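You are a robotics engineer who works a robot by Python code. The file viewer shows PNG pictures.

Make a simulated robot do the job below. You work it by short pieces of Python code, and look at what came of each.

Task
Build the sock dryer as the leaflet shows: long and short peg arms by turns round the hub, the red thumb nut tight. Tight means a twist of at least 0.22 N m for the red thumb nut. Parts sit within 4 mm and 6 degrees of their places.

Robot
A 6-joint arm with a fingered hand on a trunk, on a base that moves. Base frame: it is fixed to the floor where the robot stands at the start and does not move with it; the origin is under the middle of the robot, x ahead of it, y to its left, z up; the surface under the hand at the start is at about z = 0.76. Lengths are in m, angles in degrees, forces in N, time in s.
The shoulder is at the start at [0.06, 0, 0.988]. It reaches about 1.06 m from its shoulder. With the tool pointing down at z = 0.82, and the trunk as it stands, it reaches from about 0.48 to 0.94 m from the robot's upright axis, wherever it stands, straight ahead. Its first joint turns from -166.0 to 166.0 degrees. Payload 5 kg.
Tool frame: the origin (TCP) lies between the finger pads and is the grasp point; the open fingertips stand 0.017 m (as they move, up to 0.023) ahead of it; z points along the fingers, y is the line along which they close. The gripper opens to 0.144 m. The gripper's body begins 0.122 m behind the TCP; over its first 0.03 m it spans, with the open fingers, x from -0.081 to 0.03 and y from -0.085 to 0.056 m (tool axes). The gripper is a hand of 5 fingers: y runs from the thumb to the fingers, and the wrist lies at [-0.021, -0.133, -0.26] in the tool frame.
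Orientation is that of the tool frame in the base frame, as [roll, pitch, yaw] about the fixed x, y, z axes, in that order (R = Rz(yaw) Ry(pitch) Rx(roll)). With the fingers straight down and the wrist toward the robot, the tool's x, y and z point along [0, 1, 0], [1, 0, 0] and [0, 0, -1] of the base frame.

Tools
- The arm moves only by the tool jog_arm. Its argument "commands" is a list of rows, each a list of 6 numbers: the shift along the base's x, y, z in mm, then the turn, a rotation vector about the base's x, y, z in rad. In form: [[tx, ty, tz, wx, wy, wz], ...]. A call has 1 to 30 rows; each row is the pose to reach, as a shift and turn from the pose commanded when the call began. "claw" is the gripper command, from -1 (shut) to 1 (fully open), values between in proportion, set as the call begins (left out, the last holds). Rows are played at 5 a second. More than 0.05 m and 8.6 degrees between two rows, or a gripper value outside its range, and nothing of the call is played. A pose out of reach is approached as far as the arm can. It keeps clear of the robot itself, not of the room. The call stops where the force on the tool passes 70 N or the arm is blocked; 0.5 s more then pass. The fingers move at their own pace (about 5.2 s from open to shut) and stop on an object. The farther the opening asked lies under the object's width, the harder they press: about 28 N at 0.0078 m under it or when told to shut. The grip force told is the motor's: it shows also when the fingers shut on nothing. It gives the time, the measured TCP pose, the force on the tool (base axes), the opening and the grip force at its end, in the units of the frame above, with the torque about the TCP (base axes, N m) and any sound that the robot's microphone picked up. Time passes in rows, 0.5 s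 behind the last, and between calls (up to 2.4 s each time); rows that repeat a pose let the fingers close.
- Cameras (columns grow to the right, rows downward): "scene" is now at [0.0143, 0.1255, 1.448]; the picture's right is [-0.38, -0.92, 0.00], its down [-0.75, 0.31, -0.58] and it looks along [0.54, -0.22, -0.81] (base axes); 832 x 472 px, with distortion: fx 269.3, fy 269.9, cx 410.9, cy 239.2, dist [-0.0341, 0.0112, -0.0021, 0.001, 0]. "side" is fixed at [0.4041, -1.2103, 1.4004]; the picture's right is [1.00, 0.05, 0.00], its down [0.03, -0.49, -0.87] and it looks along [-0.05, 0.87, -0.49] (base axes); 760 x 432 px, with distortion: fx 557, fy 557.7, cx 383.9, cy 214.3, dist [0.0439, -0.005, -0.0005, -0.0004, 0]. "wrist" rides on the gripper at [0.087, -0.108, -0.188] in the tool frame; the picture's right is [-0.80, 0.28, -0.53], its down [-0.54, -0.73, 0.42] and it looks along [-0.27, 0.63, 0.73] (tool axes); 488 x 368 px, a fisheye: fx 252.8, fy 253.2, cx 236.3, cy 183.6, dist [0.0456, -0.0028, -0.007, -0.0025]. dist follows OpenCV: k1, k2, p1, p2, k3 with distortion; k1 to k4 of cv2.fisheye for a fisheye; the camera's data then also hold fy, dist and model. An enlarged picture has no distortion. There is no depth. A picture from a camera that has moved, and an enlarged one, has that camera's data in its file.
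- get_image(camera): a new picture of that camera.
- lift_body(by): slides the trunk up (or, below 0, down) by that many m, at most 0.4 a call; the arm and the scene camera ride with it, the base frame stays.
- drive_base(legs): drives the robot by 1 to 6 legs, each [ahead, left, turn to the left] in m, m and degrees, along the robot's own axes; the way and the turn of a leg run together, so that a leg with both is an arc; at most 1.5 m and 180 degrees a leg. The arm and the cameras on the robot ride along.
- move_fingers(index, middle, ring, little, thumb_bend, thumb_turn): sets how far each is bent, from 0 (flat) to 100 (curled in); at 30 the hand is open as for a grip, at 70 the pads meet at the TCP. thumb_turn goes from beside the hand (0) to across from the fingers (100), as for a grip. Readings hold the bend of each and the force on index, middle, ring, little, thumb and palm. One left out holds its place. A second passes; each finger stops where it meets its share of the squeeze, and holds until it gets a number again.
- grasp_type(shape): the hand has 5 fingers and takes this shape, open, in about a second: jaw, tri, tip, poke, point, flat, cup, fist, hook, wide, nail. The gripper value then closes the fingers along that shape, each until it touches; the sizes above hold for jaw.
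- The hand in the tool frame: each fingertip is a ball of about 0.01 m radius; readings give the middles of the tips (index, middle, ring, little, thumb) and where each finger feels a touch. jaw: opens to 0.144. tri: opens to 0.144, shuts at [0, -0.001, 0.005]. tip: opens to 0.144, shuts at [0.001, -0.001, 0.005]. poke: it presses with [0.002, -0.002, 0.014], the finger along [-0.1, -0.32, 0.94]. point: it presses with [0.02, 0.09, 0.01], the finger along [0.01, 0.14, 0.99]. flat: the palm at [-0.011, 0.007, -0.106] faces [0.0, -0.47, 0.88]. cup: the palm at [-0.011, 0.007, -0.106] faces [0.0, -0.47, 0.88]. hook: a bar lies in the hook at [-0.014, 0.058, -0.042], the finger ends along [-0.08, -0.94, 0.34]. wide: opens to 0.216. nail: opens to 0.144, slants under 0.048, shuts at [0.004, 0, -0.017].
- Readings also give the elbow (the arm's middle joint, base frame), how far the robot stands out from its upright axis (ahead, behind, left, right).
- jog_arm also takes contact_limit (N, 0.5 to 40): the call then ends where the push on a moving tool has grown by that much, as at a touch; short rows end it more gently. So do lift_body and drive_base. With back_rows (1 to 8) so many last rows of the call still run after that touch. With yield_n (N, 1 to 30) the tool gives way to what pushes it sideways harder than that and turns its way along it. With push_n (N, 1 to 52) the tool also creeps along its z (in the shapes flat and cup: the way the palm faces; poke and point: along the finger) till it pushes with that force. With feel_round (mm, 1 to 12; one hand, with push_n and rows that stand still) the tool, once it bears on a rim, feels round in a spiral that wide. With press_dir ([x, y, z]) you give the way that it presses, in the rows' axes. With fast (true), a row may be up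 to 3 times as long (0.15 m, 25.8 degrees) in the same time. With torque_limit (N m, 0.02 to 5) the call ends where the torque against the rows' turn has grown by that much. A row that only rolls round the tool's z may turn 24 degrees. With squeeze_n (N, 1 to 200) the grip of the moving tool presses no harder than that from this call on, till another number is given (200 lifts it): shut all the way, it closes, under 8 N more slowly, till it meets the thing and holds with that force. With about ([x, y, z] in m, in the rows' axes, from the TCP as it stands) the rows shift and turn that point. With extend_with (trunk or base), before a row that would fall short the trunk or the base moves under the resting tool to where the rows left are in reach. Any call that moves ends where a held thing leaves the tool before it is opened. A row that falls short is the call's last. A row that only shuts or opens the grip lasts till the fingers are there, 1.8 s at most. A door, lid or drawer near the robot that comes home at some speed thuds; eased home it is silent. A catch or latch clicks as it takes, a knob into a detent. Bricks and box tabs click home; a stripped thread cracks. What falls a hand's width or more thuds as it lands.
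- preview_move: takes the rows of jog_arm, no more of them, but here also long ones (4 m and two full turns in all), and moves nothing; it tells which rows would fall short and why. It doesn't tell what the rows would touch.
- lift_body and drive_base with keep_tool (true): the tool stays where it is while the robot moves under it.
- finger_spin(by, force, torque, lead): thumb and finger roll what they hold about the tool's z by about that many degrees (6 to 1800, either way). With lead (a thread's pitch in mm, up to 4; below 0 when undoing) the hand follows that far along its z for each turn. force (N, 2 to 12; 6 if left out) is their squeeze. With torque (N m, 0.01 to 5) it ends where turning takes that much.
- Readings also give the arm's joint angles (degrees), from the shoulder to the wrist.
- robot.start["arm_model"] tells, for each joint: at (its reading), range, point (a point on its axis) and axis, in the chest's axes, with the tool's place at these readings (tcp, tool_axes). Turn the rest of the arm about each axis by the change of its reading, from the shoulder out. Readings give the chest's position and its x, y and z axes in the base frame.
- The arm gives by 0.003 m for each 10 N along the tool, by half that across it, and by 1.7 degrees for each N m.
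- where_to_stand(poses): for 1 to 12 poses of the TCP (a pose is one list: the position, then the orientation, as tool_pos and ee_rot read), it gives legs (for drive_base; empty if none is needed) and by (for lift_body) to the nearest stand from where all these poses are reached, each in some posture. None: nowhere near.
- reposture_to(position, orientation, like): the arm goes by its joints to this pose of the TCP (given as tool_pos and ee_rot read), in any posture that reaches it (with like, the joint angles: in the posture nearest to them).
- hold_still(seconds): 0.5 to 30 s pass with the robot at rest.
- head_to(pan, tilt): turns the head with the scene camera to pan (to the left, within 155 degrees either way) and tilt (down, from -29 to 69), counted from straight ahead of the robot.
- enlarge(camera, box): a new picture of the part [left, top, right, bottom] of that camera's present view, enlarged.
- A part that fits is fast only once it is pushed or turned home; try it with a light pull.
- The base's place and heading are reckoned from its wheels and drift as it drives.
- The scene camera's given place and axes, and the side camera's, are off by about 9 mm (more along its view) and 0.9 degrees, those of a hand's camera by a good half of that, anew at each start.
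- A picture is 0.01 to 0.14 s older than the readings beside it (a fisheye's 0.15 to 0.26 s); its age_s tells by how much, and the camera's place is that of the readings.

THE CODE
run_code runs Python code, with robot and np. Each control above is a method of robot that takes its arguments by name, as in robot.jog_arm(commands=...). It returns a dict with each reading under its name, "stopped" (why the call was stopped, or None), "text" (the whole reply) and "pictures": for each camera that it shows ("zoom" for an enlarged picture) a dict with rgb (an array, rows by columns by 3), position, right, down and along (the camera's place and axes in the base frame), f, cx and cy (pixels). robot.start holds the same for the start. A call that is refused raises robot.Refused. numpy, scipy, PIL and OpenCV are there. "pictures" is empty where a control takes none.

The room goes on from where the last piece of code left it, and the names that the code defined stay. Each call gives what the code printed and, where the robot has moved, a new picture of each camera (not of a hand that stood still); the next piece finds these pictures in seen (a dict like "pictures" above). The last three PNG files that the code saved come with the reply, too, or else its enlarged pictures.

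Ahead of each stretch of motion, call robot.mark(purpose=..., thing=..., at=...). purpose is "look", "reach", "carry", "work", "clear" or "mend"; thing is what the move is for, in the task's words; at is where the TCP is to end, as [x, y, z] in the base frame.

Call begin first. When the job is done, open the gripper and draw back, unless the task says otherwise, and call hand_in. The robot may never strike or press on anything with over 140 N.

Request:
begin()

```text
The code runs in /workdir/runs/start0.
t: 0.0
tool_pos: [0.4799, -0.0974, 1.0822]
ee_rot: [-180.0, -0.1, 90.0]
force: [-0.1, 0.6, 0.0]
ft_torque: [-0.02, -0.02, -0.02]
grip_width: 0.1437
grip_force: 0.0
shape: jaw
bend: [30.0, 30.0, 30.0, 30.0, 30.0, 97.0]
finger forces: [0.1, 0.0, 0.1, 0.1, 0.0, 0.0]
fingertips: [[0.0096, 0.0815, 0.0052], [-0.0159, 0.0823, 0.0054], [-0.0387, 0.0822, 0.0004], [-0.0606, 0.0791, -0.0261], [0.0009, -0.0829, 0.0032]]
joint angles: [22.6, -22.8, 0.0, 116.4, 0.2, 61.8, -45.4]
elbow: [-0.0346, 0.0388, 1.33]
trunk travel left (down, up): [-0.397, 0.193]
robot x, y, heading: [-0.0006, 0.0015, 0.1]
stands out: [0.588, 0.319, 0.319, 0.319]
chest position: [0.0007, -0.0006, 0.9874]
chest axes: [[1.0, 0.0, -0.0002], [0.0, 1.0, -0.0002], [0.0002, 0.0002, 1.0]]
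head pan, tilt: [-22.5, 54.4]
at 0 s; pictures: scene, wrist, side
```

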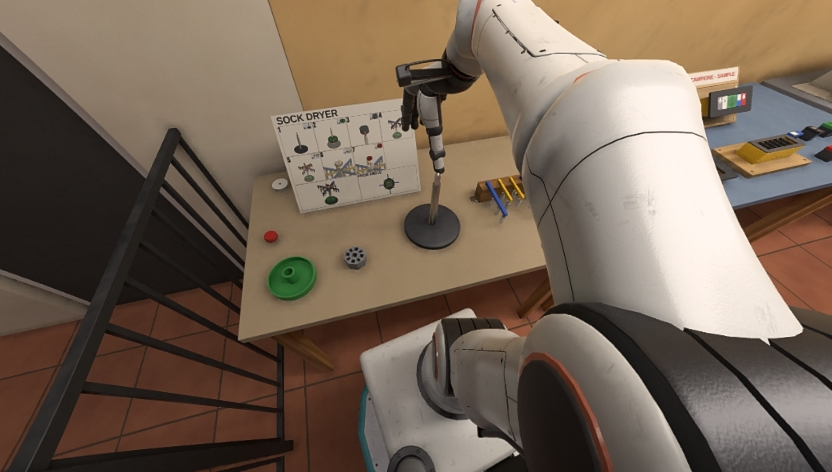

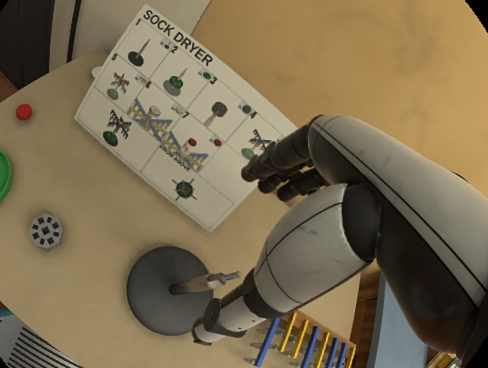

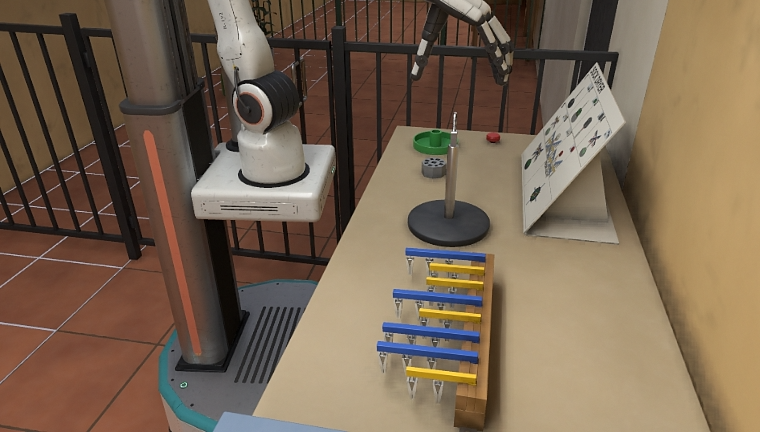

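```python
from PIL import Image
import cv2
print(robot.start.keys())
print(robot.start['arm_model'])
def save(p,name):
    Image.fromarray(p['rgb'] if isinstance(p,dict) else p).save(name)
r=robot.enlarge(camera='scene',box=[265,90,435,220]); print(r['text']); z=r['pictures']['zoom']; print(z['rgb'].shape, {k:v for k,v in z.items() if k!='rgb'}); save(z,'a.png')
r=robot.enlarge(camera='wrist',box=[70,0,310,240]); save(r['pictures']['zoom'],'b.png')
```

```text
dict_keys(['stopped', 'text', 't', 'tool_pos', 'ee_rot', 'force', 'ft_torque', 'grip_width', 'grip_force', 'shape', 'bend', 'finger forces', 'fingertips', 'joint angles', 'elbow', 'trunk travel left (down, up)', 'robot x, y, heading', 'stands out', 'chest position', 'chest axes', 'head pan, tilt', 'pictures', 'arm_model'])
{'at': [22.57, -22.83, 0.0, 116.42, 0.19, 61.78, -45.4], 'range': [[-164.0, 164.0], [-84.0, 118.0], [0.0, 0.0], [2.0, 147.0], [-164.0, 164.0], [-164.0, 164.0], [-172.0, 172.0]], 'point': [[0.0598, -0.0002, -0.1714], [0.0598, -0.0002, 0.0003], [0.0218, 0.0156, 0.0981], [-0.0337, 0.0385, 0.3415], [0.0896, -0.0127, 0.3723], [0.3467, -0.1196, 0.3549], [0.3888, -0.1196, 0.299]], 'axis': [[0.0002, 0.0002, -1.0], [0.3838, 0.9234, 0.0003], [0.0, 0.0, 0.0], [0.3838, 0.9234, 0.0003], [0.9216, -0.383, -0.0625], [0.7935, 0.6079, -0.0281], [0.602, 0.0001, -0.7985]], 'slides': [False, False, False, False, False, False, False], 'tcp': [0.4801, -0.0982, 0.0947], 'tool_axes': [[0.0001, 1.0, 0.0002], [1.0, -0.0001, 0.0002], [0.0002, 0.0002, -1.0]]}
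3.60 times; it has an f, cx and cy of its own
(474, 832, 3) {'position': array([0.0143, 0.1255, 1.448 ]), 'right': array([-3.830e-01, -9.238e-01,  3.000e-04]), 'down': array([-0.7516,  0.3114, -0.5815]), 'along': array([ 0.537 , -0.2229, -0.8136]), 'f': 968.6, 'cx': 639.2, 'cy': 542.4, 'age_s': 0.041}
at 0 s; pictures: a.png, b.png
```

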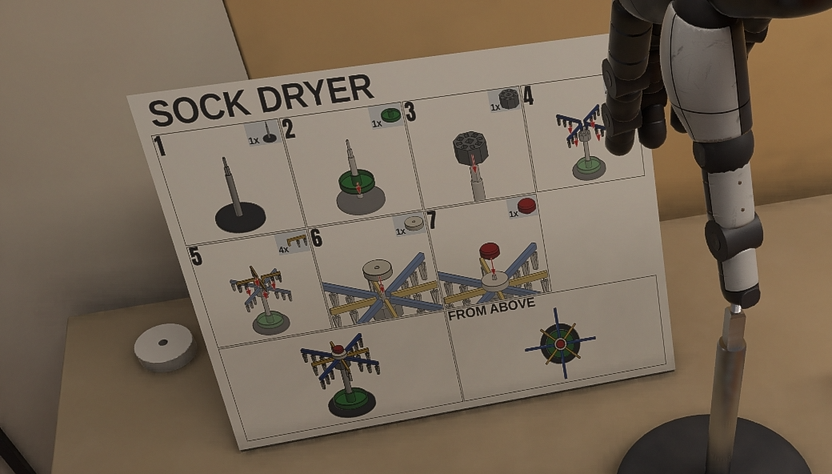

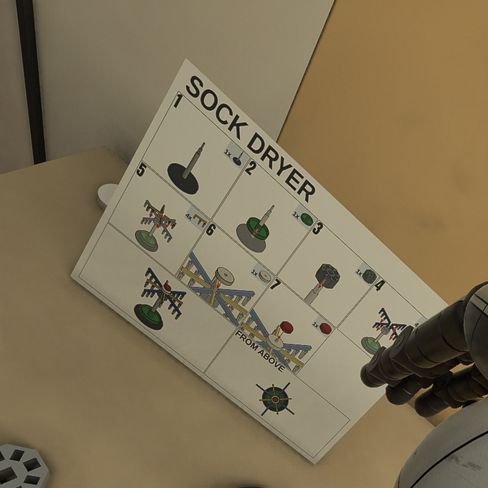

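```python
def zoom(cam,box,name=None):
    r=robot.enlarge(camera=cam,box=[float(b) for b in box]); z=r['pictures']['zoom']
    if name: save(z,name)
    return z
z=zoom('scene',[275,112,345,157],'a.png');print(z['f'])
z=zoom('scene',[340,105,410,150],'b.png')
z=zoom('scene',[285,145,390,190],'c.png')
```

```text
2773.8
at 0 s; pictures: a.png, b.png, c.png
```

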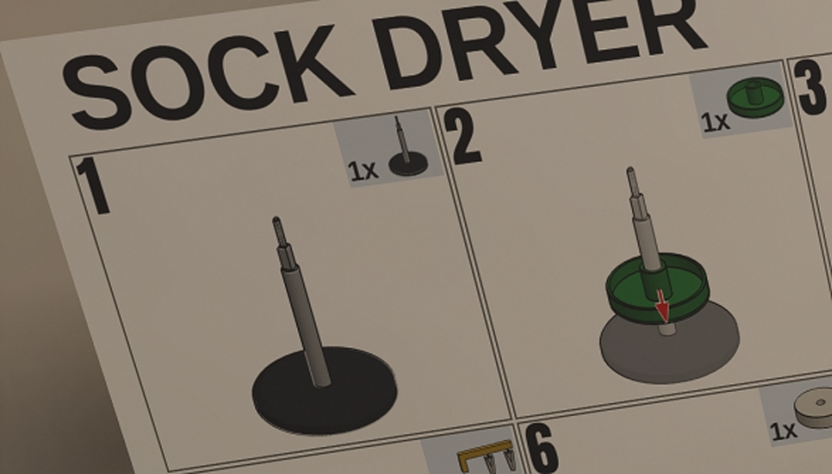

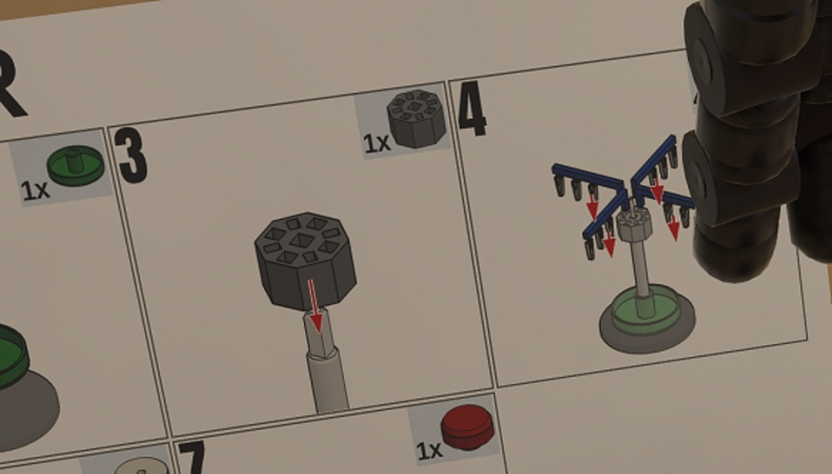

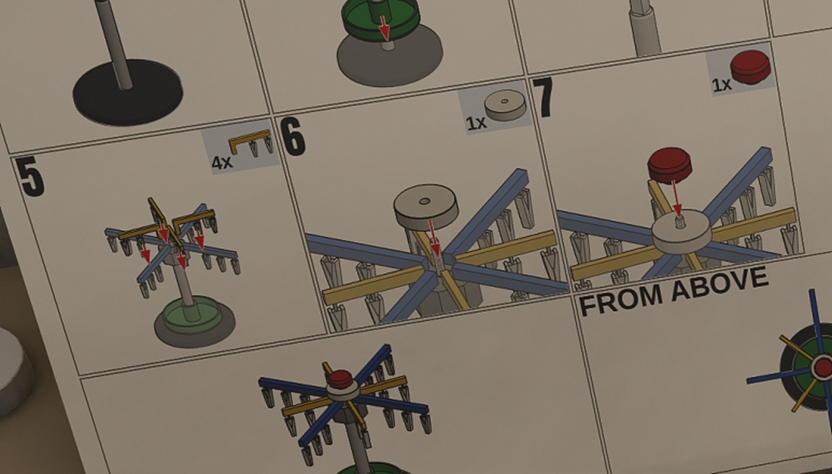

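```python
z=zoom('scene',[250,215,390,310],'a.png')
z=zoom('side',[360,235,520,430],'b.png')
z=zoom('side',[390,100,520,250],'c.png')
```

```text
at 0 s; pictures: a.png, b.png, c.png
```

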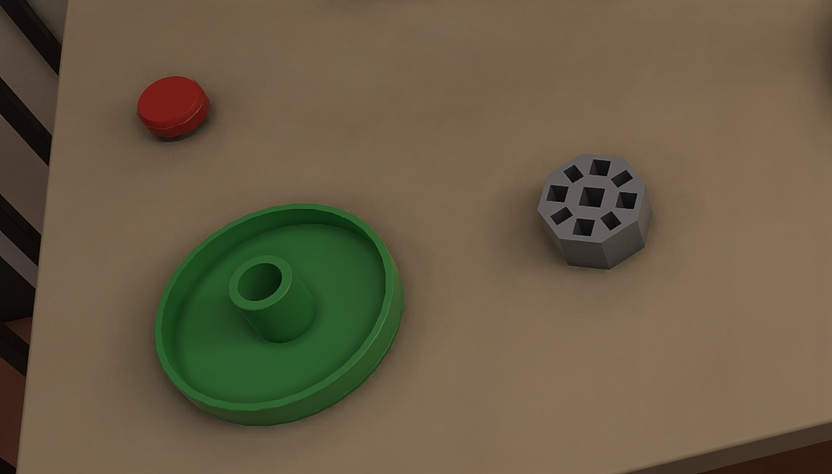

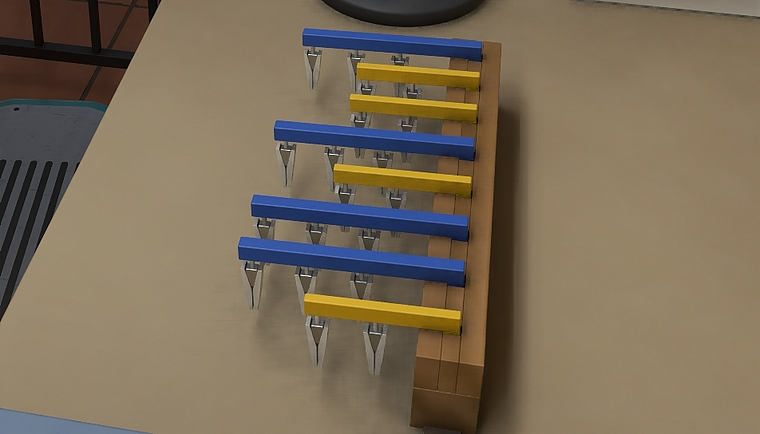

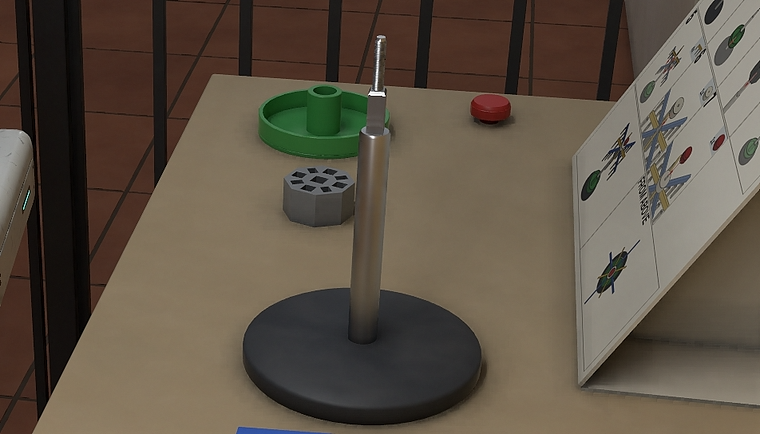

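```python
z=zoom('scene',[335,243,375,273],'a.png')
z=zoom('side',[415,105,495,185],'b.png')
z=zoom('scene',[365,168,415,200],'c.png')
```

```text
at 0 s; pictures: a.png, b.png, c.png
```

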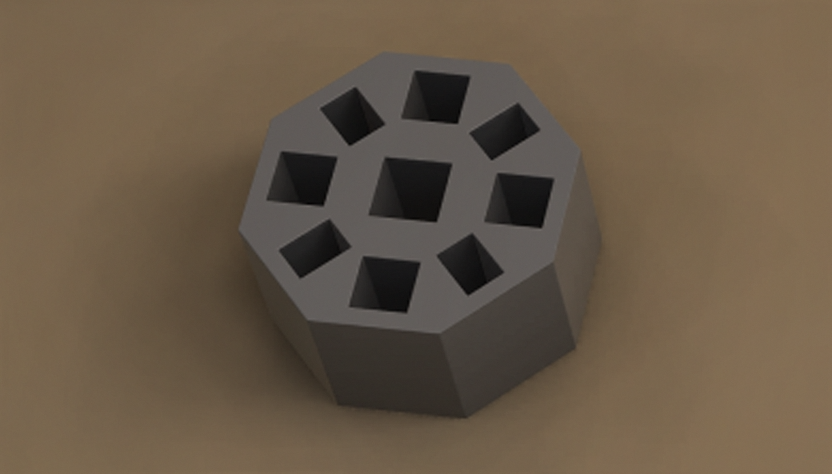

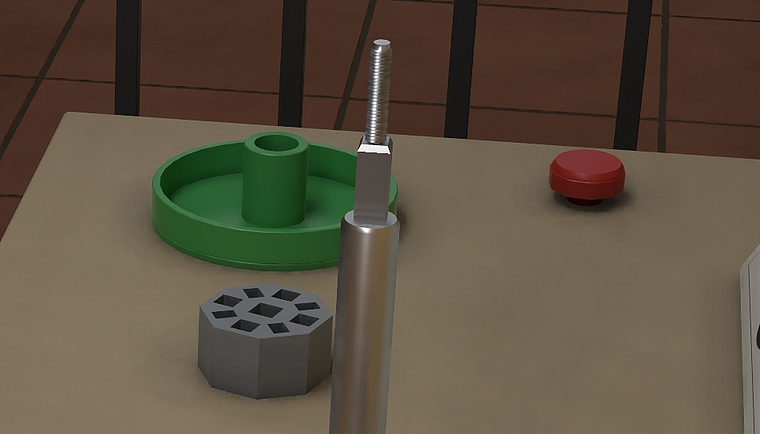

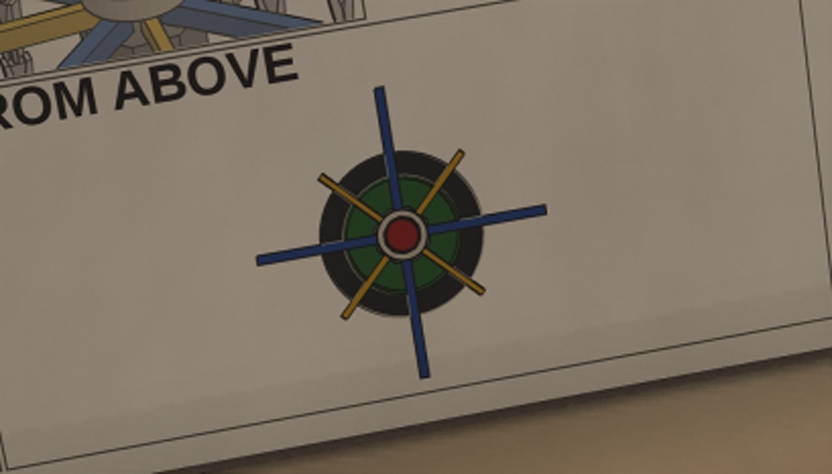

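```python
from scipy.spatial.transform import Rotation as Rot
from scipy.optimize import least_squares
np.set_printoptions(precision=4,suppress=True,linewidth=160)
for c,p in robot.start['pictures'].items(): print(c,{k:v for k,v in p.items() if k!='rgb'})
LAST=dict(robot.start)
PICS={}
def Rt(r=None):
    r=r or LAST
    return Rot.from_euler('xyz',r['ee_rot'],degrees=True).as_matrix(), np.array(r['tool_pos'],float)
def zoom(cam,box,name):
    r=robot.enlarge(camera=cam,box=[float(b) for b in box]); z=dict(r['pictures']['zoom']); z['cam']=cam
    z['state']={k:v for k,v in LAST.items() if k not in('pictures','text','arm_model')}
    PICS[name]=z; save(z,name+'.png')
    return z
print(robot.enlarge(camera='scene',box=[0,0,100,100]).keys())
z=zoom('wrist',[120,225,250,345],'w0_post')
z=zoom('wrist',[15,200,80,265],'w0_hub')
z=zoom('wrist',[245,280,365,368],'w0_rack')
print({k:v for k,v in z.items() if k not in('rgb','state')})
print(robot.start['tool_pos'],robot.start['ee_rot'])
```

```text
scene {'position': array([0.0143, 0.1255, 1.448 ]), 'right': array([-0.383 , -0.9238,  0.0003]), 'down': array([-0.7516,  0.3114, -0.5815]), 'along': array([ 0.537 , -0.2229, -0.8136]), 'f': 269.3, 'cx': 410.9, 'cy': 239.2, 'fy': 269.9, 'dist': array([-0.0341,  0.0112, -0.0021,  0.001 ,  0.    ]), 'model': 'radial', 'age_s': 0.041}
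wrist {'position': array([ 0.3713, -0.0093,  1.2691]), 'right': array([ 0.2837, -0.7963,  0.5343]), 'down': array([-0.7254, -0.5426, -0.4235]), 'along': array([ 0.6272, -0.2674, -0.7316]), 'f': 252.8, 'cx': 236.3, 'cy': 183.6, 'fy': 253.2, 'dist': array([ 0.0456, -0.0028, -0.007 , -0.0025]), 'model': 'fisheye', 'age_s': 0.182}
side {'position': array([ 0.4041, -1.2103,  1.4004]), 'right': array([0.9985, 0.0539, 0.    ]), 'down': array([ 0.0266, -0.4926, -0.8698]), 'along': array([-0.0469,  0.8686, -0.4933]), 'f': 557.0, 'cx': 383.9, 'cy': 214.3, 'fy': 557.7, 'dist': array([ 0.0439, -0.005 , -0.0005, -0.0004,  0.    ]), 'model': 'radial', 'age_s': 0.028}
dict_keys(['stopped', 'text', '4.60 times; it has an f, cx and cy of its own', 'pictures'])
{'position': array([ 0.3713, -0.0093,  1.2691]), 'right': array([ 0.2837, -0.7963,  0.5343]), 'down': array([-0.7254, -0.5426, -0.4235]), 'along': array([ 0.6272, -0.2674, -0.7316]), 'f': 769.2, 'cx': -27.7, 'cy': -278.0, 'age_s': 0.182, 'cam': 'wrist'}
[0.4799, -0.0974, 1.0822] [-180.0, -0.1, 90.0]
at 0 s; pictures: w0_post.png, w0_hub.png, w0_rack.png
```

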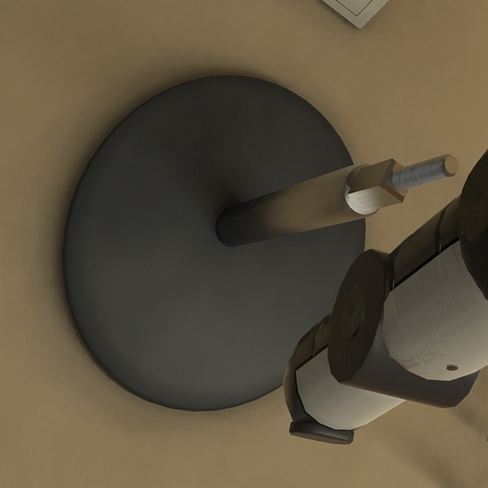

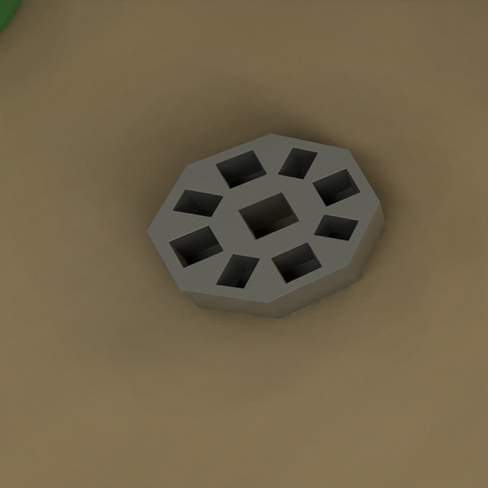

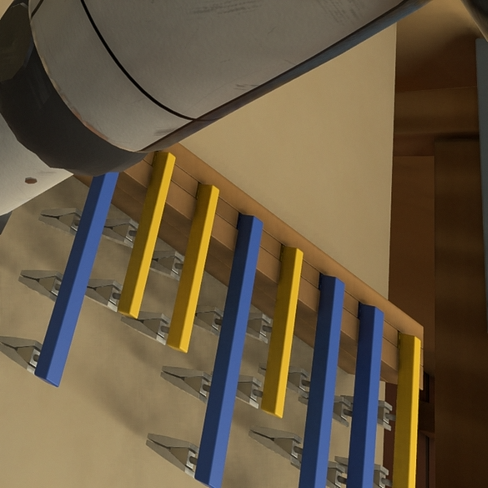

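```python
z=zoom('scene',[395,160,535,255],'s0_post')
z=zoom('side',[400,0,530,95],'d0_hand')
z=zoom('scene',[412,160,462,200],'s0_top')
```

```text
at 0 s; pictures: s0_post.png, d0_hand.png, s0_top.png
```

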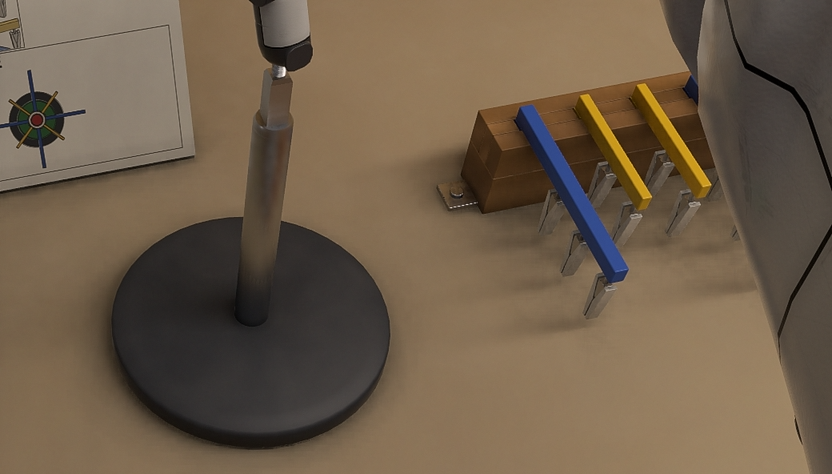

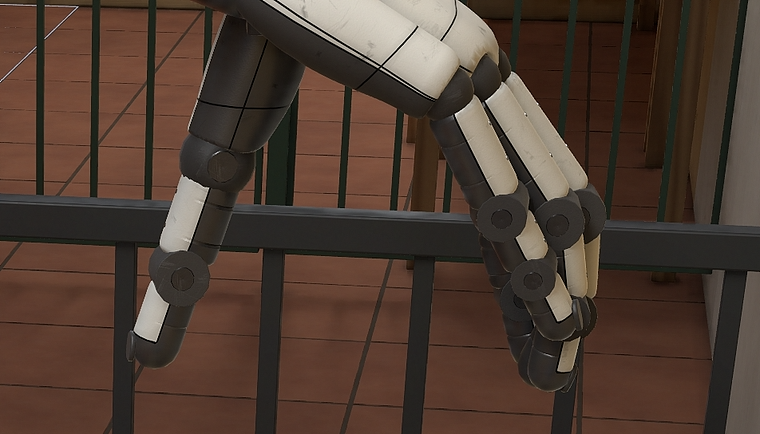

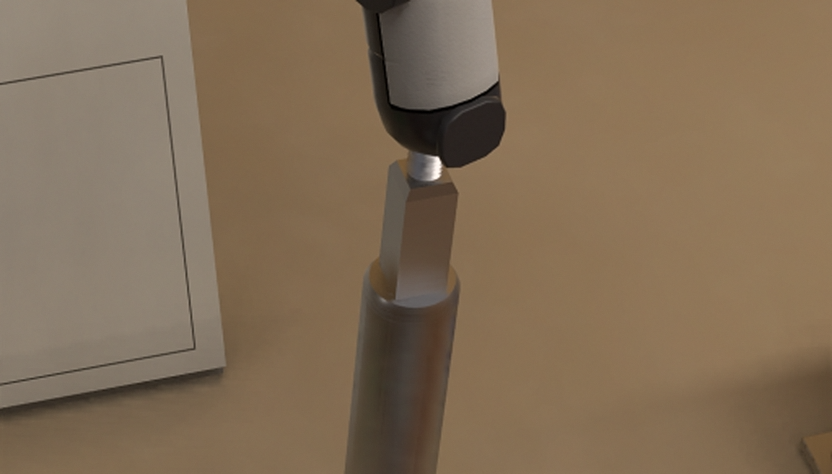

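```python
z=zoom('scene',[335,243,375,273],'s0_hub')
z=zoom('side',[415,105,495,185],'d0_hub')
z=zoom('scene',[250,215,390,310],'s0_left')
z=zoom('scene',[265,90,435,220],'s0_leaf')
z=zoom('wrist',[70,0,310,240],'w0_leaf')
z=zoom('side',[360,235,520,430],'d0_rack')
z=zoom('side',[390,100,520,250],'d0_post')
z=zoom('side',[490,55,640,250],'d0_leaf')
z=zoom('side',[385,240,505,310],'d0_rackA')
z=zoom('side',[368,315,498,390],'d0_rackB')
```

```text
at 0 s; pictures: d0_leaf.png, d0_rackA.png, d0_rackB.png
```

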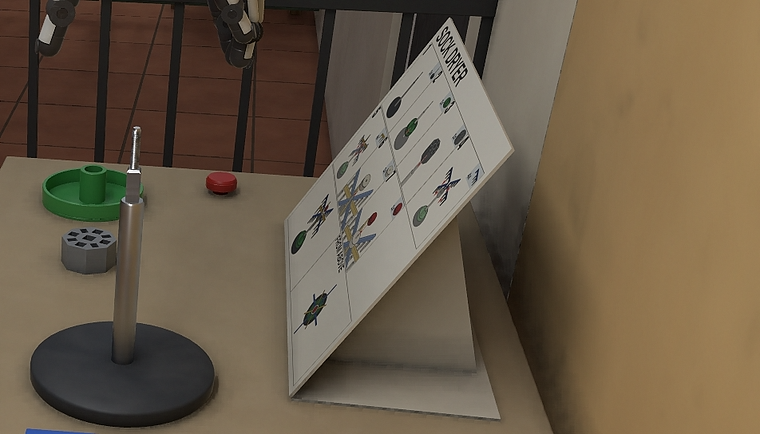

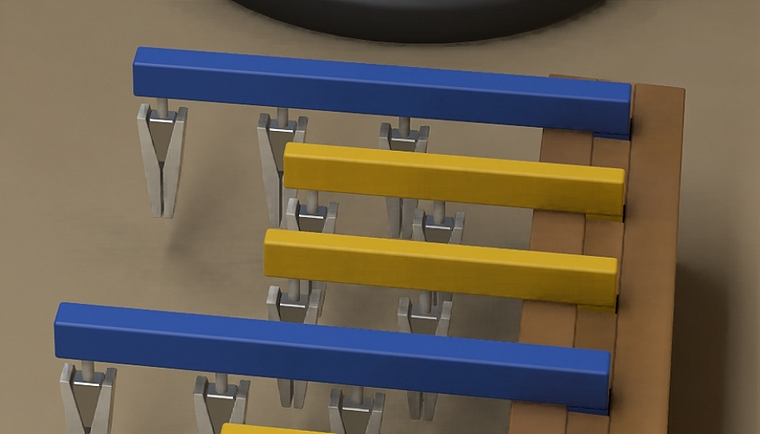

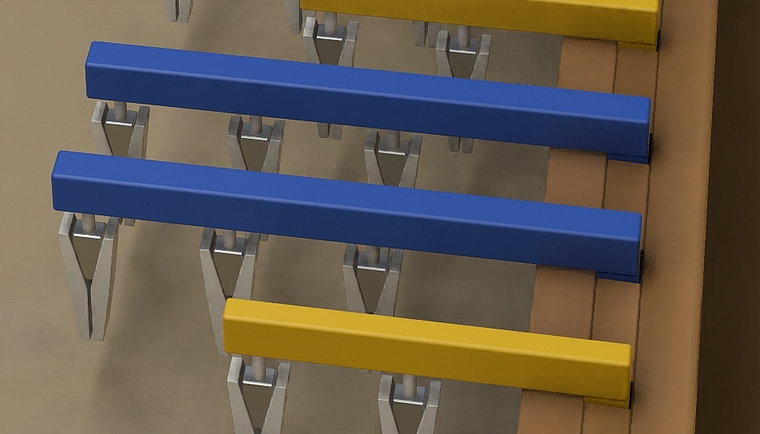

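```python
CAL={'scene':np.zeros(6),'side':np.zeros(6),'wrist':np.zeros(6)}
def campose(p,cal=None):
    cal=(cal or CAL)[p['cam']]
    R=np.array([p['right'],p['down'],p['along']],float).T
    U,_,V=np.linalg.svd(R);R=U@V
    return R@Rot.from_rotvec(cal[3:]).as_matrix(), np.array(p['position'])+R@cal[:3]
def P_(p): return PICS[p] if isinstance(p,str) else p
def proj(p,X,cal=None):
    p=P_(p);R,t=campose(p,cal);x=(np.asarray(X,float)-t)@R
    return x[...,:2]/x[...,2:3]*p['f']+np.array([p['cx'],p['cy']])
def ray(p,uv,cal=None):
    p=P_(p);R,t=campose(p,cal);d=R@np.array([(uv[0]-p['cx'])/p['f'],(uv[1]-p['cy'])/p['f'],1]);return t,d/np.linalg.norm(d)
def onz(p,uv,z):
    t,d=ray(p,uv);return t+d*(z-t[2])/d[2]
def tri(obs):
    A=np.zeros((3,3));b=np.zeros(3)
    for p,uv in obs:
        t,d=ray(p,uv);M=np.eye(3)-np.outer(d,d);A+=M;b+=M@t
    return np.linalg.solve(A,b)
OBS={
'hubc':[('s0_hub',(410,189)),('w0_hub',(269,216)),('d0_hub',(265,310))],
'lTL':[('s0_leaf',(127,96)),('w0_leaf',(186,59)),('d0_leaf',(449,17))],
'lBL':[('s0_leaf',(240,450)),('w0_leaf',(71,276)),('d0_leaf',(284,223))],
'lBR':[('s0_leaf',(675,370)),('w0_leaf',(315,464)),('d0_leaf',(289,396)),('s0_top',(225,367)),('w0_post',(359,28))],
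'stud':[('w0_post',(451,165)),('d0_hub',(382,42))],
'shoulder':[('s0_top',(414,281)),('d0_hub',(371,218))],
'b1o':[('s0_post',(619,269)),('d0_rackA',(136,55)),('w0_rack',(52,383))],
'b1i':[('s0_post',(526,106)),('d0_rackA',(631,91))],
'y2o':[('s0_post',(645,199)),('d0_rackA',(287,148)),('w0_rack',(133,316))],
'y3o':[('s0_post',(704,186)),('d0_rackA',(267,235)),('w0_rack',(183,350))],
'y2i':[('s0_post',(584,95)),('d0_rackA',(625,175)),('w0_rack',(171,155))],
'y3i':[('s0_post',(641,85)),('d0_rackA',(617,264)),('w0_rack',(215,188))],
'b4i':[('d0_rackA',(610,360)),('w0_rack',(257,219))],
'b6i':[('d0_rackB',(651,108)),('w0_rack',(339,280))],
'b7i':[('d0_rackB',(641,224)),('w0_rack',(379,309))],
'y8i':[('d0_rackB',(630,352)),('w0_rack',(417,338))],
'nut':[('s0_left',(172,99)),('d0_hub',(587,162))],
'tube':[('s0_left',(260,282)),('d0_hub',(276,143))],
}
R0,t0=Rt(robot.start);ft=np.array(robot.start['fingertips'])@R0.T+t0
KNOWN=[('d0_hand',(157,344),ft[4],0.002),('d0_hand',(551,367),ft[1],0.002),('s0_top',(434,105),ft[4],0.002),('w0_post',(322,385),ft[4],0.002)]
for p,uv,X,s in KNOWN: print(p,uv,proj(p,X))
PTS={}
def bundle(verbose=True):
    global CAL
    names=list(OBS);x0=np.concatenate([CAL['scene'],CAL['side'],CAL['wrist']]+[tri(OBS[n]) for n in names])
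    def res(x,rep=False):
        cal={'scene':x[:6],'side':x[6:12],'wrist':x[12:18]};out=[]
        for c,s in(('scene',1),('side',1),('wrist',.55)):
            out+=list(cal[c]/(np.array([.005,.005,.008,.009,.009,.009])*s))
        for i,n in enumerate(names):
            X=x[18+3*i:21+3*i]
            es=[]
            for p,uv in OBS[n]:
                d=np.linalg.norm(X-PICS[p]['position']);e=(proj(p,X,cal)-uv)
                sig=np.hypot(1.2,0.0004*PICS[p]['f']/d);out+=list(e/sig);es.append(np.round(e*d/PICS[p]['f']*1000,1))
            if rep: print(n,X,*es)
            if n in PRIOR:
                v,s=PRIOR[n];out+=list((X-v)/s)
        for p,uv,X,s in KNOWN:
            d=np.linalg.norm(X-PICS[p]['position']);e=(proj(p,X,cal)-uv)*d/PICS[p]['f'];out+=list(e/s)
            if rep: print('known',p,e*1000)
        return np.array(out)
    s=least_squares(res,x0,loss='soft_l1',f_scale=2,x_scale=0.001)
    CAL={'scene':s.x[:6],'side':s.x[6:12],'wrist':s.x[12:18]}
    for i,n in enumerate(names):PTS[n]=s.x[18+3*i:21+3*i]
    if verbose: res(s.x,True);print(CAL)
PRIOR={}
bundle()
```

```text
d0_hand (157, 344) [128.0587 366.7145]
d0_hand (551, 367) [512.3115 388.8996]
s0_top (434, 105) [441.94   120.3883]
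w0_post (322, 385) [331.3014 351.4441]
hubc [0.4488 0.116  0.7941] [0.1 0.1] [-0.1 -0.1] [ 0.2 -0.1]
lTL [0.8382 0.2189 1.0283] [0.4 0.4] [ 0.1 -1.1] [0.2 0.1]
lBL [0.6935 0.2392 0.7663] [0.3 0.3] [-0.9  0.9] [ 1.3 -0.8]
lBR [ 0.6362 -0.1754  0.7687] [-0.2 -0.7] [-1.1  0.8] [0.3 0.2] [-0.3 -0. ] [0.5 1.1]
stud [ 0.4769 -0.1433  1.0203] [-0.   0.1] [ 0.1 -0. ]
shoulder [ 0.477  -0.1446  0.9521] [-0.1 -0.1] [-0.1  0.1]
b1o [ 0.3898 -0.3483  0.8318] [0.9 1.2] [ 0.2 -0.2] [ 0.1 -0.4]
b1i [ 0.5317 -0.3675  0.8384] [-0.1 -0.2] [-0.1  0. ]
y2o [ 0.4334 -0.3961  0.8339] [ 0.4 -0.3] [-0.1  0. ] [-0.4 -0.4]
y3o [ 0.4279 -0.4376  0.8341] [0.8 0.2] [ 0.1 -0.1] [-0.4 -0.3]
y2i [ 0.5262 -0.4089  0.8382] [-0.7  0.1] [-0.1  0.1] [ 0.7 -0. ]
y3i [ 0.5203 -0.4502  0.8384] [-0.7 -0.2] [-0.1  0.1] [0.5 0.1]
b4i [ 0.515  -0.4908  0.8382] [-0.  0.] [ 0.  -0.1]
b6i [ 0.504  -0.574   0.8385] [-0.  0.] [ 0.  -0.1]
b7i [ 0.4983 -0.6156  0.8389] [ 0.1 -0. ] [-0.2  0.5]
y8i [ 0.4924 -0.657   0.839 ] [ 0.1 -0. ] [-0.2  0.5]
nut [0.6235 0.3372 0.7847] [-0.2 -0.5] [-0.3  0.3]
tube [0.4562 0.2987 0.8063] [0. 0.] [ 0. -0.]
known d0_hand [-0.7307 -0.5586]
known d0_hand [-2.8135  0.196 ]
known s0_top [-1.3444  0.4603]
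known w0_post [ 1.938  -2.7951]
{'scene': array([-0.0005,  0.0018, -0.0058, -0.0038,  0.0057, -0.0039]), 'side': array([-0.0006, -0.0017,  0.0105, -0.0084, -0.0077, -0.0075]), 'wrist': array([ 0.001 , -0.0026,  0.0035,  0.0019, -0.0025,  0.0049])}
at 0 s; pictures: none, as the robot has not moved
```

```python
hz=PTS['hubc'][2]
hc=np.array([onz('s0_hub',uv,hz) for uv in [(384,52),(510,64),(580,150),(555,261),(441,333),(307,320),(239,229),(271,121)]])
c=hc.mean(0);print(c,np.linalg.norm(hc-c,axis=1),np.degrees(np.arctan2(*(hc-c)[:,[1,0]].T)))
for nm,q in dict(c=[(386,157),(452,163),(437,222),(369,216)],w1=[(416,70),(471,74),(458,124),(401,119)],w2=[(498,173),(554,177),(543,228),(484,223)],w3=[(365,256),(420,261),(407,313),(349,308)],w4=[(284,151),(338,156),(322,206),(266,202)],n1=[(470,133),(519,103),(540,130),(492,160)],n2=[(436,256),(472,233),(504,272),(468,295)],n3=[(279,251),(331,219),(351,247),(300,278)],n4=[(320,109),(356,87),(386,124),(350,146)]).items():
    q=np.array([onz('s0_hub',uv,hz) for uv in q]);m=q.mean(0)-c
    print(nm,np.linalg.norm(m)*1000,np.degrees(np.arctan2(m[1],m[0])),np.linalg.norm(q-np.roll(q,1,0),axis=1)*1000)
def width(p,u1,u2,X):
    p=P_(p);R,t=campose(p);x=(X-t)@R
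    return (u2-u1)/p['f']*x[2]*np.cos(np.arctan2(x[0],x[2]))
def zat(p,uv,xy):
    t,d=ray(p,uv);s=np.dot(np.array(xy[:2])-t[:2],d[:2])/np.dot(d[:2],d[:2]);return (t+s*d)
print('tube OD',width('d0_hub',244,308,PTS['tube']),'ID',width('d0_hub',254,298,PTS['tube']),'tray',width('d0_hub',152,399,PTS['tube']-[0,0,.02]))
print('post',width('d0_hub',342,400,PTS['shoulder']),'stud',width('d0_hub',370,393,PTS['stud']),'sq',width('d0_hub',357,389,PTS['shoulder']+[0,0,.02]))
print('nut',width('d0_hub',549,625,PTS['nut']),width('d0_hub',566,606,PTS['nut']))
print('sq top',zat('d0_hub',(376,141),PTS['stud']),'base top',zat('d0_post',(362,337),PTS['stud']),'base dia',width('d0_post',243,482,np.r_[PTS['stud'][:2],.78]))
print('hub bottom',zat('s0_hub',(468,418),hc[4]),zat('s0_hub',(338,404),hc[5]))
print('tray rim z',zat('d0_hub',(275,185),PTS['tube']),'floor',zat('d0_hub',(274,215),PTS['tube']))
print('cap',onz('s0_leaf',(163,342),.775),onz('s0_leaf',(133,350),.775),onz('s0_leaf',(192,335),.775))
print('table corners',onz('s0_leaf',(68,319),.76),onz('d0_hub',(66,113),.76),onz('d0_rack',(0,325),.76))
z=zoom('scene',[265,170,305,200],'s0_cap')
z=zoom('wrist',[200,258,245,303],'w0_top')
z=zoom('side',[478,125,508,148],'d0_nut')
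```

```text
[0.4487 0.1159 0.7941] [0.0318 0.0319 0.0316 0.032  0.0318 0.0319 0.0318 0.0317] [  -6.4207  -51.1537  -96.3597 -141.007   174.0612  128.4572   83.3305   39.3587]
c 0.042969911273000524 14.095226204269288 [12.9537 12.4697 12.9022 12.7159]
w1 20.664931229177277 -28.850018909293905 [11.1114 10.4964 11.2804 10.8289]
w2 20.430584017895402 -118.7621612388168 [10.9518 10.4957 11.1    11.    ]
w3 20.47312737340631 151.179210071247 [11.0944 10.2263 11.0234 10.6818]
w4 20.503024273419143 61.09324131590258 [11.2951 10.2299 11.0254 10.4636]
n1 20.524018754217053 -73.79916553201134 [ 7.6097 10.7822  7.5344 10.5888]
n2 20.371387369849806 -164.05300358111936 [10.6634  7.7946 10.7035  7.7464]
n3 20.495542648911513 106.21727616470191 [ 7.3492 11.0249  7.4629 10.7227]
n4 20.533755382377898 16.08845913430156 [10.5642  7.8643 10.6033  7.817 ]
tube OD 0.03337499078732951 ID 0.022945306166289037 tray 0.12962621071274558
post 0.02146638398500625 stud 0.008259895234376084 sq 0.01173697154197528
nut 0.039926379910429396 0.021013884163383893
sq top [ 0.4771 -0.1433  0.9822] base top [ 0.4781 -0.1434  0.7844] base dia 0.17882976551931443
hub bottom [0.4171 0.1192 0.7624] [0.4289 0.1408 0.7629]
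tray rim z [0.4568 0.2987 0.7828] floor [0.4571 0.2987 0.7657]
cap [0.8579 0.2858 0.775 ] [0.8573 0.3146 0.775 ] [0.8574 0.2577 0.775 ]
table corners [0.949  0.3762 0.76  ] [0.34   0.4544 0.76  ] [ 0.1954 -0.6106  0.76  ]
at 0 s; pictures: s0_cap.png, w0_top.png, d0_nut.png
```

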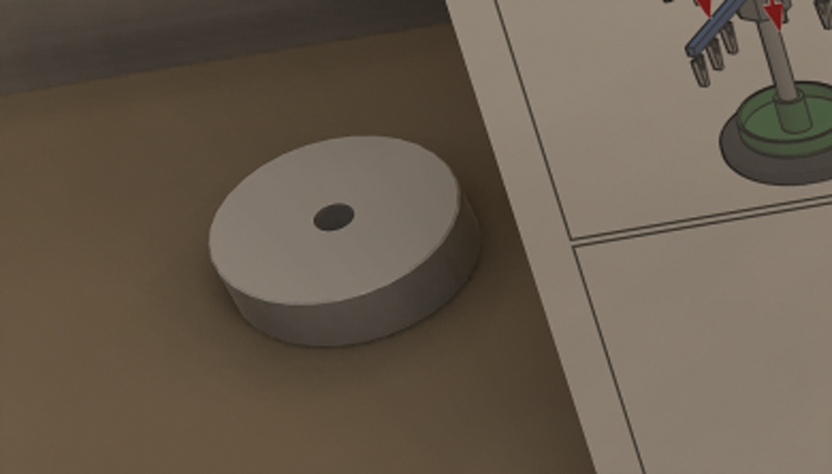

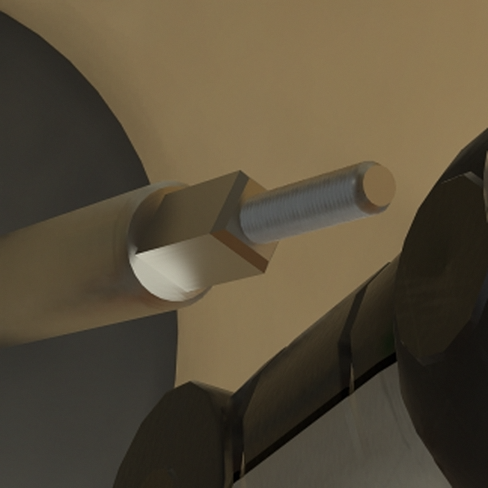

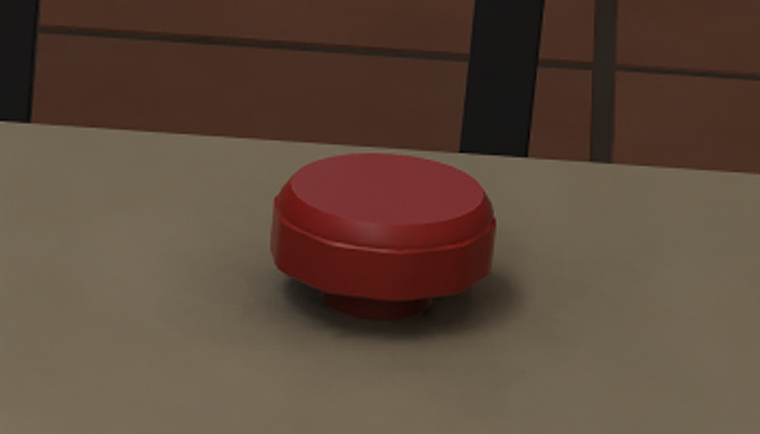

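```python
AM=robot.start['arm_model']
Q0=np.array(AM['at']);AP=np.array(AM['point']);AA=np.array(AM['axis']);RNG=np.array(AM['range'])
ACT=[0,1,3,4,5,6]
def chest(r=None):
    r=r or LAST
    return np.array(r['chest axes']).T,np.array(r['chest position'])
def rodr(a,th):
    a=a/np.linalg.norm(a);K=np.array([[0,-a[2],a[1]],[a[2],0,-a[0]],[-a[1],a[0],0]]);return np.eye(3)+np.sin(th)*K+(1-np.cos(th))*K@K
def fk(q,ch=None,full=False):
    R,t=ch or chest();R=R.copy();t=t.copy();ps=[];ax=[]
    for i in ACT:
        ps.append(R@AP[i]+t);ax.append(R@AA[i])
        Ri=rodr(AA[i],np.radians(q[i]-Q0[i]));t=t+R@(AP[i]-Ri@AP[i]);R=R@Ri
    Rr=R@np.array(AM['tool_axes']).T;p=R@np.array(AM['tcp'])+t
    return (Rr,p,np.array(ps),np.array(ax)) if full else (Rr,p)
def ik(R,p,q,ch=None,it=60):
    q=np.array(q,float)
    for k in range(it):
        Rc,pc,ps,ax=fk(q,ch,True)
        e=np.r_[p-pc,.3*Rot.from_matrix(R@Rc.T).as_rotvec()]
        if np.linalg.norm(e)<1e-4:break
        J=np.vstack([np.cross(ax,pc-ps).T,.3*ax.T])
        dq=J.T@np.linalg.solve(J@J.T+1e-5*np.eye(6),e);m=np.abs(dq).max()
        if m>.3:dq*=.3/m
        q[ACT]+=np.degrees(dq)
    ok=np.linalg.norm(e)<1e-3 and np.all(q>=RNG[:,0]-1e-6) and np.all(q<=RNG[:,1]+1e-6)
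    return q,ok
RD=np.array([[0,1,0],[1,0,0],[0,0,-1.]]).T
def Rz(a):return Rot.from_euler('z',a,degrees=True).as_matrix()
def Rh(psi,ty=0,tx=0): return Rz(psi)@RD@Rot.from_euler('y',ty,degrees=True).as_matrix()@Rot.from_euler('x',tx,degrees=True).as_matrix()
POST=np.array([.477,-.144])
for z in(.979,):
    q=np.array([onz('w0_top',uv,z) for uv in[(241,170),(209,233),(264,274)]]);print(q,np.linalg.norm(np.diff(q,axis=0),axis=1),np.degrees(np.arctan2(*np.diff(q,axis=0)[:,[1,0]].T)))
print(fk(Q0,full=True)[2])
for sgn in(1,-1):
    q=Q0.copy()
    for psi in range(0,sgn*271,sgn*5):
        q,ok=ik(Rh(psi),np.r_[POST,1.0]-Rh(psi)[:,0]*.06,q)
        if psi%15==0:print(psi,q.round(0),ok)
```

```text
[[ 0.4846 -0.1393  0.979 ]
 [ 0.4726 -0.1373  0.979 ]
 [ 0.4709 -0.1494  0.979 ]] [0.0121 0.0122] [170.9915 -98.2658]
[[ 0.0605 -0.0008  0.816 ]
 [ 0.0605 -0.0008  0.9877]
 [-0.0329  0.038   1.3289]
 [ 0.0904 -0.0132  1.3597]
 [ 0.3475 -0.1201  1.3423]
 [ 0.3896 -0.1201  1.2863]]
0 [ 38. -13.   0. 120.  16.  55. -69.] True
15 [ 40.  -7.   0. 114.  19.  65. -89.] True
30 [  39.   -0.    0.  107.   17.   76. -105.] True
45 [  38.    6.    0.  100.   13.   87. -120.] True
60 [  35.   12.    0.   93.    7.   98. -133.] True
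75 [  32.   16.    0.   87.    0.  109. -147.] True
90 [  29.   20.    0.   81.   -9.  120. -161.] True
105 [  25.   23.    0.   77.  -19.  130. -177.] False
120 [  21.   25.    0.   75.  -31.  140. -194.] False
135 [  18.   25.    0.   75.  -43.  149. -211.] False
150 [  14.   24.    0.   77.  -55.  154. -228.] False
165 [  10.   21.    0.   80.  -63.  155. -241.] False
180 [   6.   18.    0.   85.  -67.  151. -250.] False
195 [   3.   13.    0.   91.  -69.  144. -256.] False
210 [   1.    8.    0.   98.  -69.  135. -261.] False
225 [  -1.    2.    0.  105.  -69.  126. -267.] False
240 [  -2.   -5.    0.  112.  -69.  115. -273.] False
255 [  -1.  -11.    0.  118.  -68.  104. -280.] False
270 [   2.  -18.    0.  124.  -65.   91. -288.] False
0 [ 38. -13.   0. 120.  16.  55. -69.] True
-15 [ 35. -19.   0. 125.   6.  47. -43.] True
-30 [ 29. -24.   0. 129. -12.  44. -11.] True
-45 [ 22. -26.   0. 130. -33.  50.  21.] True
-60 [ 14. -26.   0. 130. -50.  62.  44.] True
-75 [  7. -23.   0. 128. -60.  77.  60.] True
-90 [  2. -18.   0. 124. -65.  91.  72.] True
-105 [ -1. -11.   0. 118. -68. 104.  80.] True
-120 [ -2.  -5.   0. 112. -69. 115.  87.] True
-135 [ -1.   2.   0. 105. -69. 126.  93.] True
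-150 [  1.   8.   0.  98. -69. 135.  99.] True
-165 [  3.  13.   0.  91. -69. 144. 104.] True
-180 [  6.  18.   0.  85. -67. 151. 110.] True
-195 [ 10.  21.   0.  80. -63. 155. 119.] True
-210 [ 14.  24.   0.  77. -55. 154. 132.] True
-225 [ 18.  25.   0.  75. -43. 149. 149.] True
-240 [ 21.  25.   0.  75. -31. 140. 166.] True
-255 [ 25.  23.   0.  77. -19. 130. 183.] False
-270 [ 29.  20.   0.  81.  -9. 120. 199.] False
at 0 s; pictures: none, as the robot has not moved
```

```python
def ikpath(R1,p1,q=None,n=12,ch=None):
    q=np.array(LAST['joint angles'] if q is None else q,float);Ra,pa=fk(q,ch);w=Rot.from_matrix(R1@Ra.T).as_rotvec()
    for s in np.linspace(0,1,n+1)[1:]:
        q,ok=ik(Rot.from_rotvec(w*s).as_matrix()@Ra,pa+(np.array(p1)-pa)*s,q,ch)
    return q,ok
print(Rh(0,32)@np.array([-.021,-.133,-.26]))
for nm,p,ty in(('tray',[.456,.299,.795],32),('post low',[.477,-.144,.817],32),('post hi',[.477,-.144,1.07],32),('hub',[.449,.116,.785],0),('cap',[.857,.286,.78],0),('nut',[.6235,.337,.782],0)):
    for psi in(-120,-90,-60,-30,0,30,60,90):
        q,ok=ikpath(Rh(psi,ty),p);print(nm,psi,q.round(0),ok)
for p in([.485,-.36,.835],[.45,-.65,.835]):
    print(ikpath(Rh(-97.7),p))
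```

```text
[-0.133  -0.1556  0.2094]
tray -120 [-56.  39.   0.  91. -63. 110. 162.] True
tray -90 [-61.  27.   0. 112. -69.  87. 162.] True
tray -60 [-60.  14.   0. 131. -83.  63. 165.] True
tray -30 [ -49.    4.    0.  145. -112.   36.  174.] False
tray 0 [ -29.    3.    0.  147.  159.   20. -128.] True
tray 30 [-15.  12.   0. 134.  82.  40. -96.] True
tray 60 [ -13.   24.    0.  115.   47.   64. -100.] True
tray 90 [ -17.   37.    0.   95.   21.   88. -112.] True
post low -120 [ -8.   6.   0. 138. -78.  69. 164.] True
post low -90 [   2.   -7.    0.  152. -100.   42.  165.] False
post low -60 [  26.  -10.    0.  156.  172.   15. -134.] False
post low -30 [ 44.   0.   0. 145.  81.  39. -93.] True
post low 0 [  47.   14.    0.  127.   48.   63. -100.] True
post low 30 [  42.   27.    0.  108.   23.   85. -113.] True
post low 60 [  35.   37.    0.   91.    1.  106. -130.] True
post low 90 [  26.   43.    0.   80.  -22.  124. -153.] True
post hi -120 [ -8. -15.   0. 119. -78. 100. 118.] True
post hi -90 [  2. -31.   0. 131. -63.  66.  98.] True
post hi -60 [ 26. -35.   0. 133.  -9.  40.  33.] True
post hi -30 [ 43. -23.   0. 125.  28.  60. -39.] True
post hi 0 [ 47.  -6.   0. 110.  23.  88. -75.] True
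post hi 30 [  42.   11.    0.   92.    6.  115. -103.] True
post hi 60 [  35.   24.    0.   74.  -22.  147. -138.] True
post hi 90 [  26.   33.    0.   60.  -62.  177. -185.] False
hub -120 [-29.  23.   0. 110. -47.  96. 129.] True
hub -90 [-34.  16.   0. 121. -56.  82. 119.] True
hub -60 [-36.   7.   0. 133. -64.  65. 111.] True
hub -30 [-32.  -2.   0. 144. -74.  43. 103.] True
hub 0 [-21.  -8.   0. 150. -80.  14.  89.] False
hub 30 [ -6.  -6.   0. 148.  72.  17. -99.] False
hub 60 [   2.    2.    0.  139.   51.   43. -124.] True
hub 90 [   2.   12.    0.  127.   30.   64. -143.] True
cap -120 [-26.  74.   0.  22. -45. 125. 118.] False
cap -90 [-28.  79.   0.  13. -66. 122.  79.] False
cap -60 [-29.  72.   0.  26. -64.  97.  66.] False
cap -30 [-27.  67.   0.  36. -55.  71.  50.] True
cap 0 [-22.  57.   0.  54. -33.  42.  25.] True
cap 30 [-16.  58.   0.  52.   4.  41. -33.] True
cap 60 [-12.  77.   0.  17.  10.  74. -77.] True
cap 90 [ -11.   80.    0.   12.    7.   96. -110.] False
nut -120 [ -37.   77.    0.   17. -106.  180.   63.] False
nut -90 [-41.  57.   0.  53. -67. 118.  95.] True
nut -60 [-43.  45.   0.  75. -63.  88.  93.] True
nut -30 [-41.  34.   0.  93. -63.  59.  86.] True
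nut 0 [-36.  28.   0. 103. -60.  31.  71.] True
nut 30 [-29.  26.   0. 106.   0.  13.  -8.] True
nut 60 [-22.  31.   0.  99.  41.  34. -86.] True
nut 90 [ -19.   39.    0.   84.   29.   62. -115.] True
(array([ 28.0219,  15.2475,   0.    , 113.0351, -63.7988,  56.9695,  86.7149]), np.True_)
(array([ 53.0873,  39.5521,   0.    ,  75.7976, -51.346 ,  50.2947,  54.7977]), np.True_)
at 0 s; pictures: none, as the robot has not moved
```

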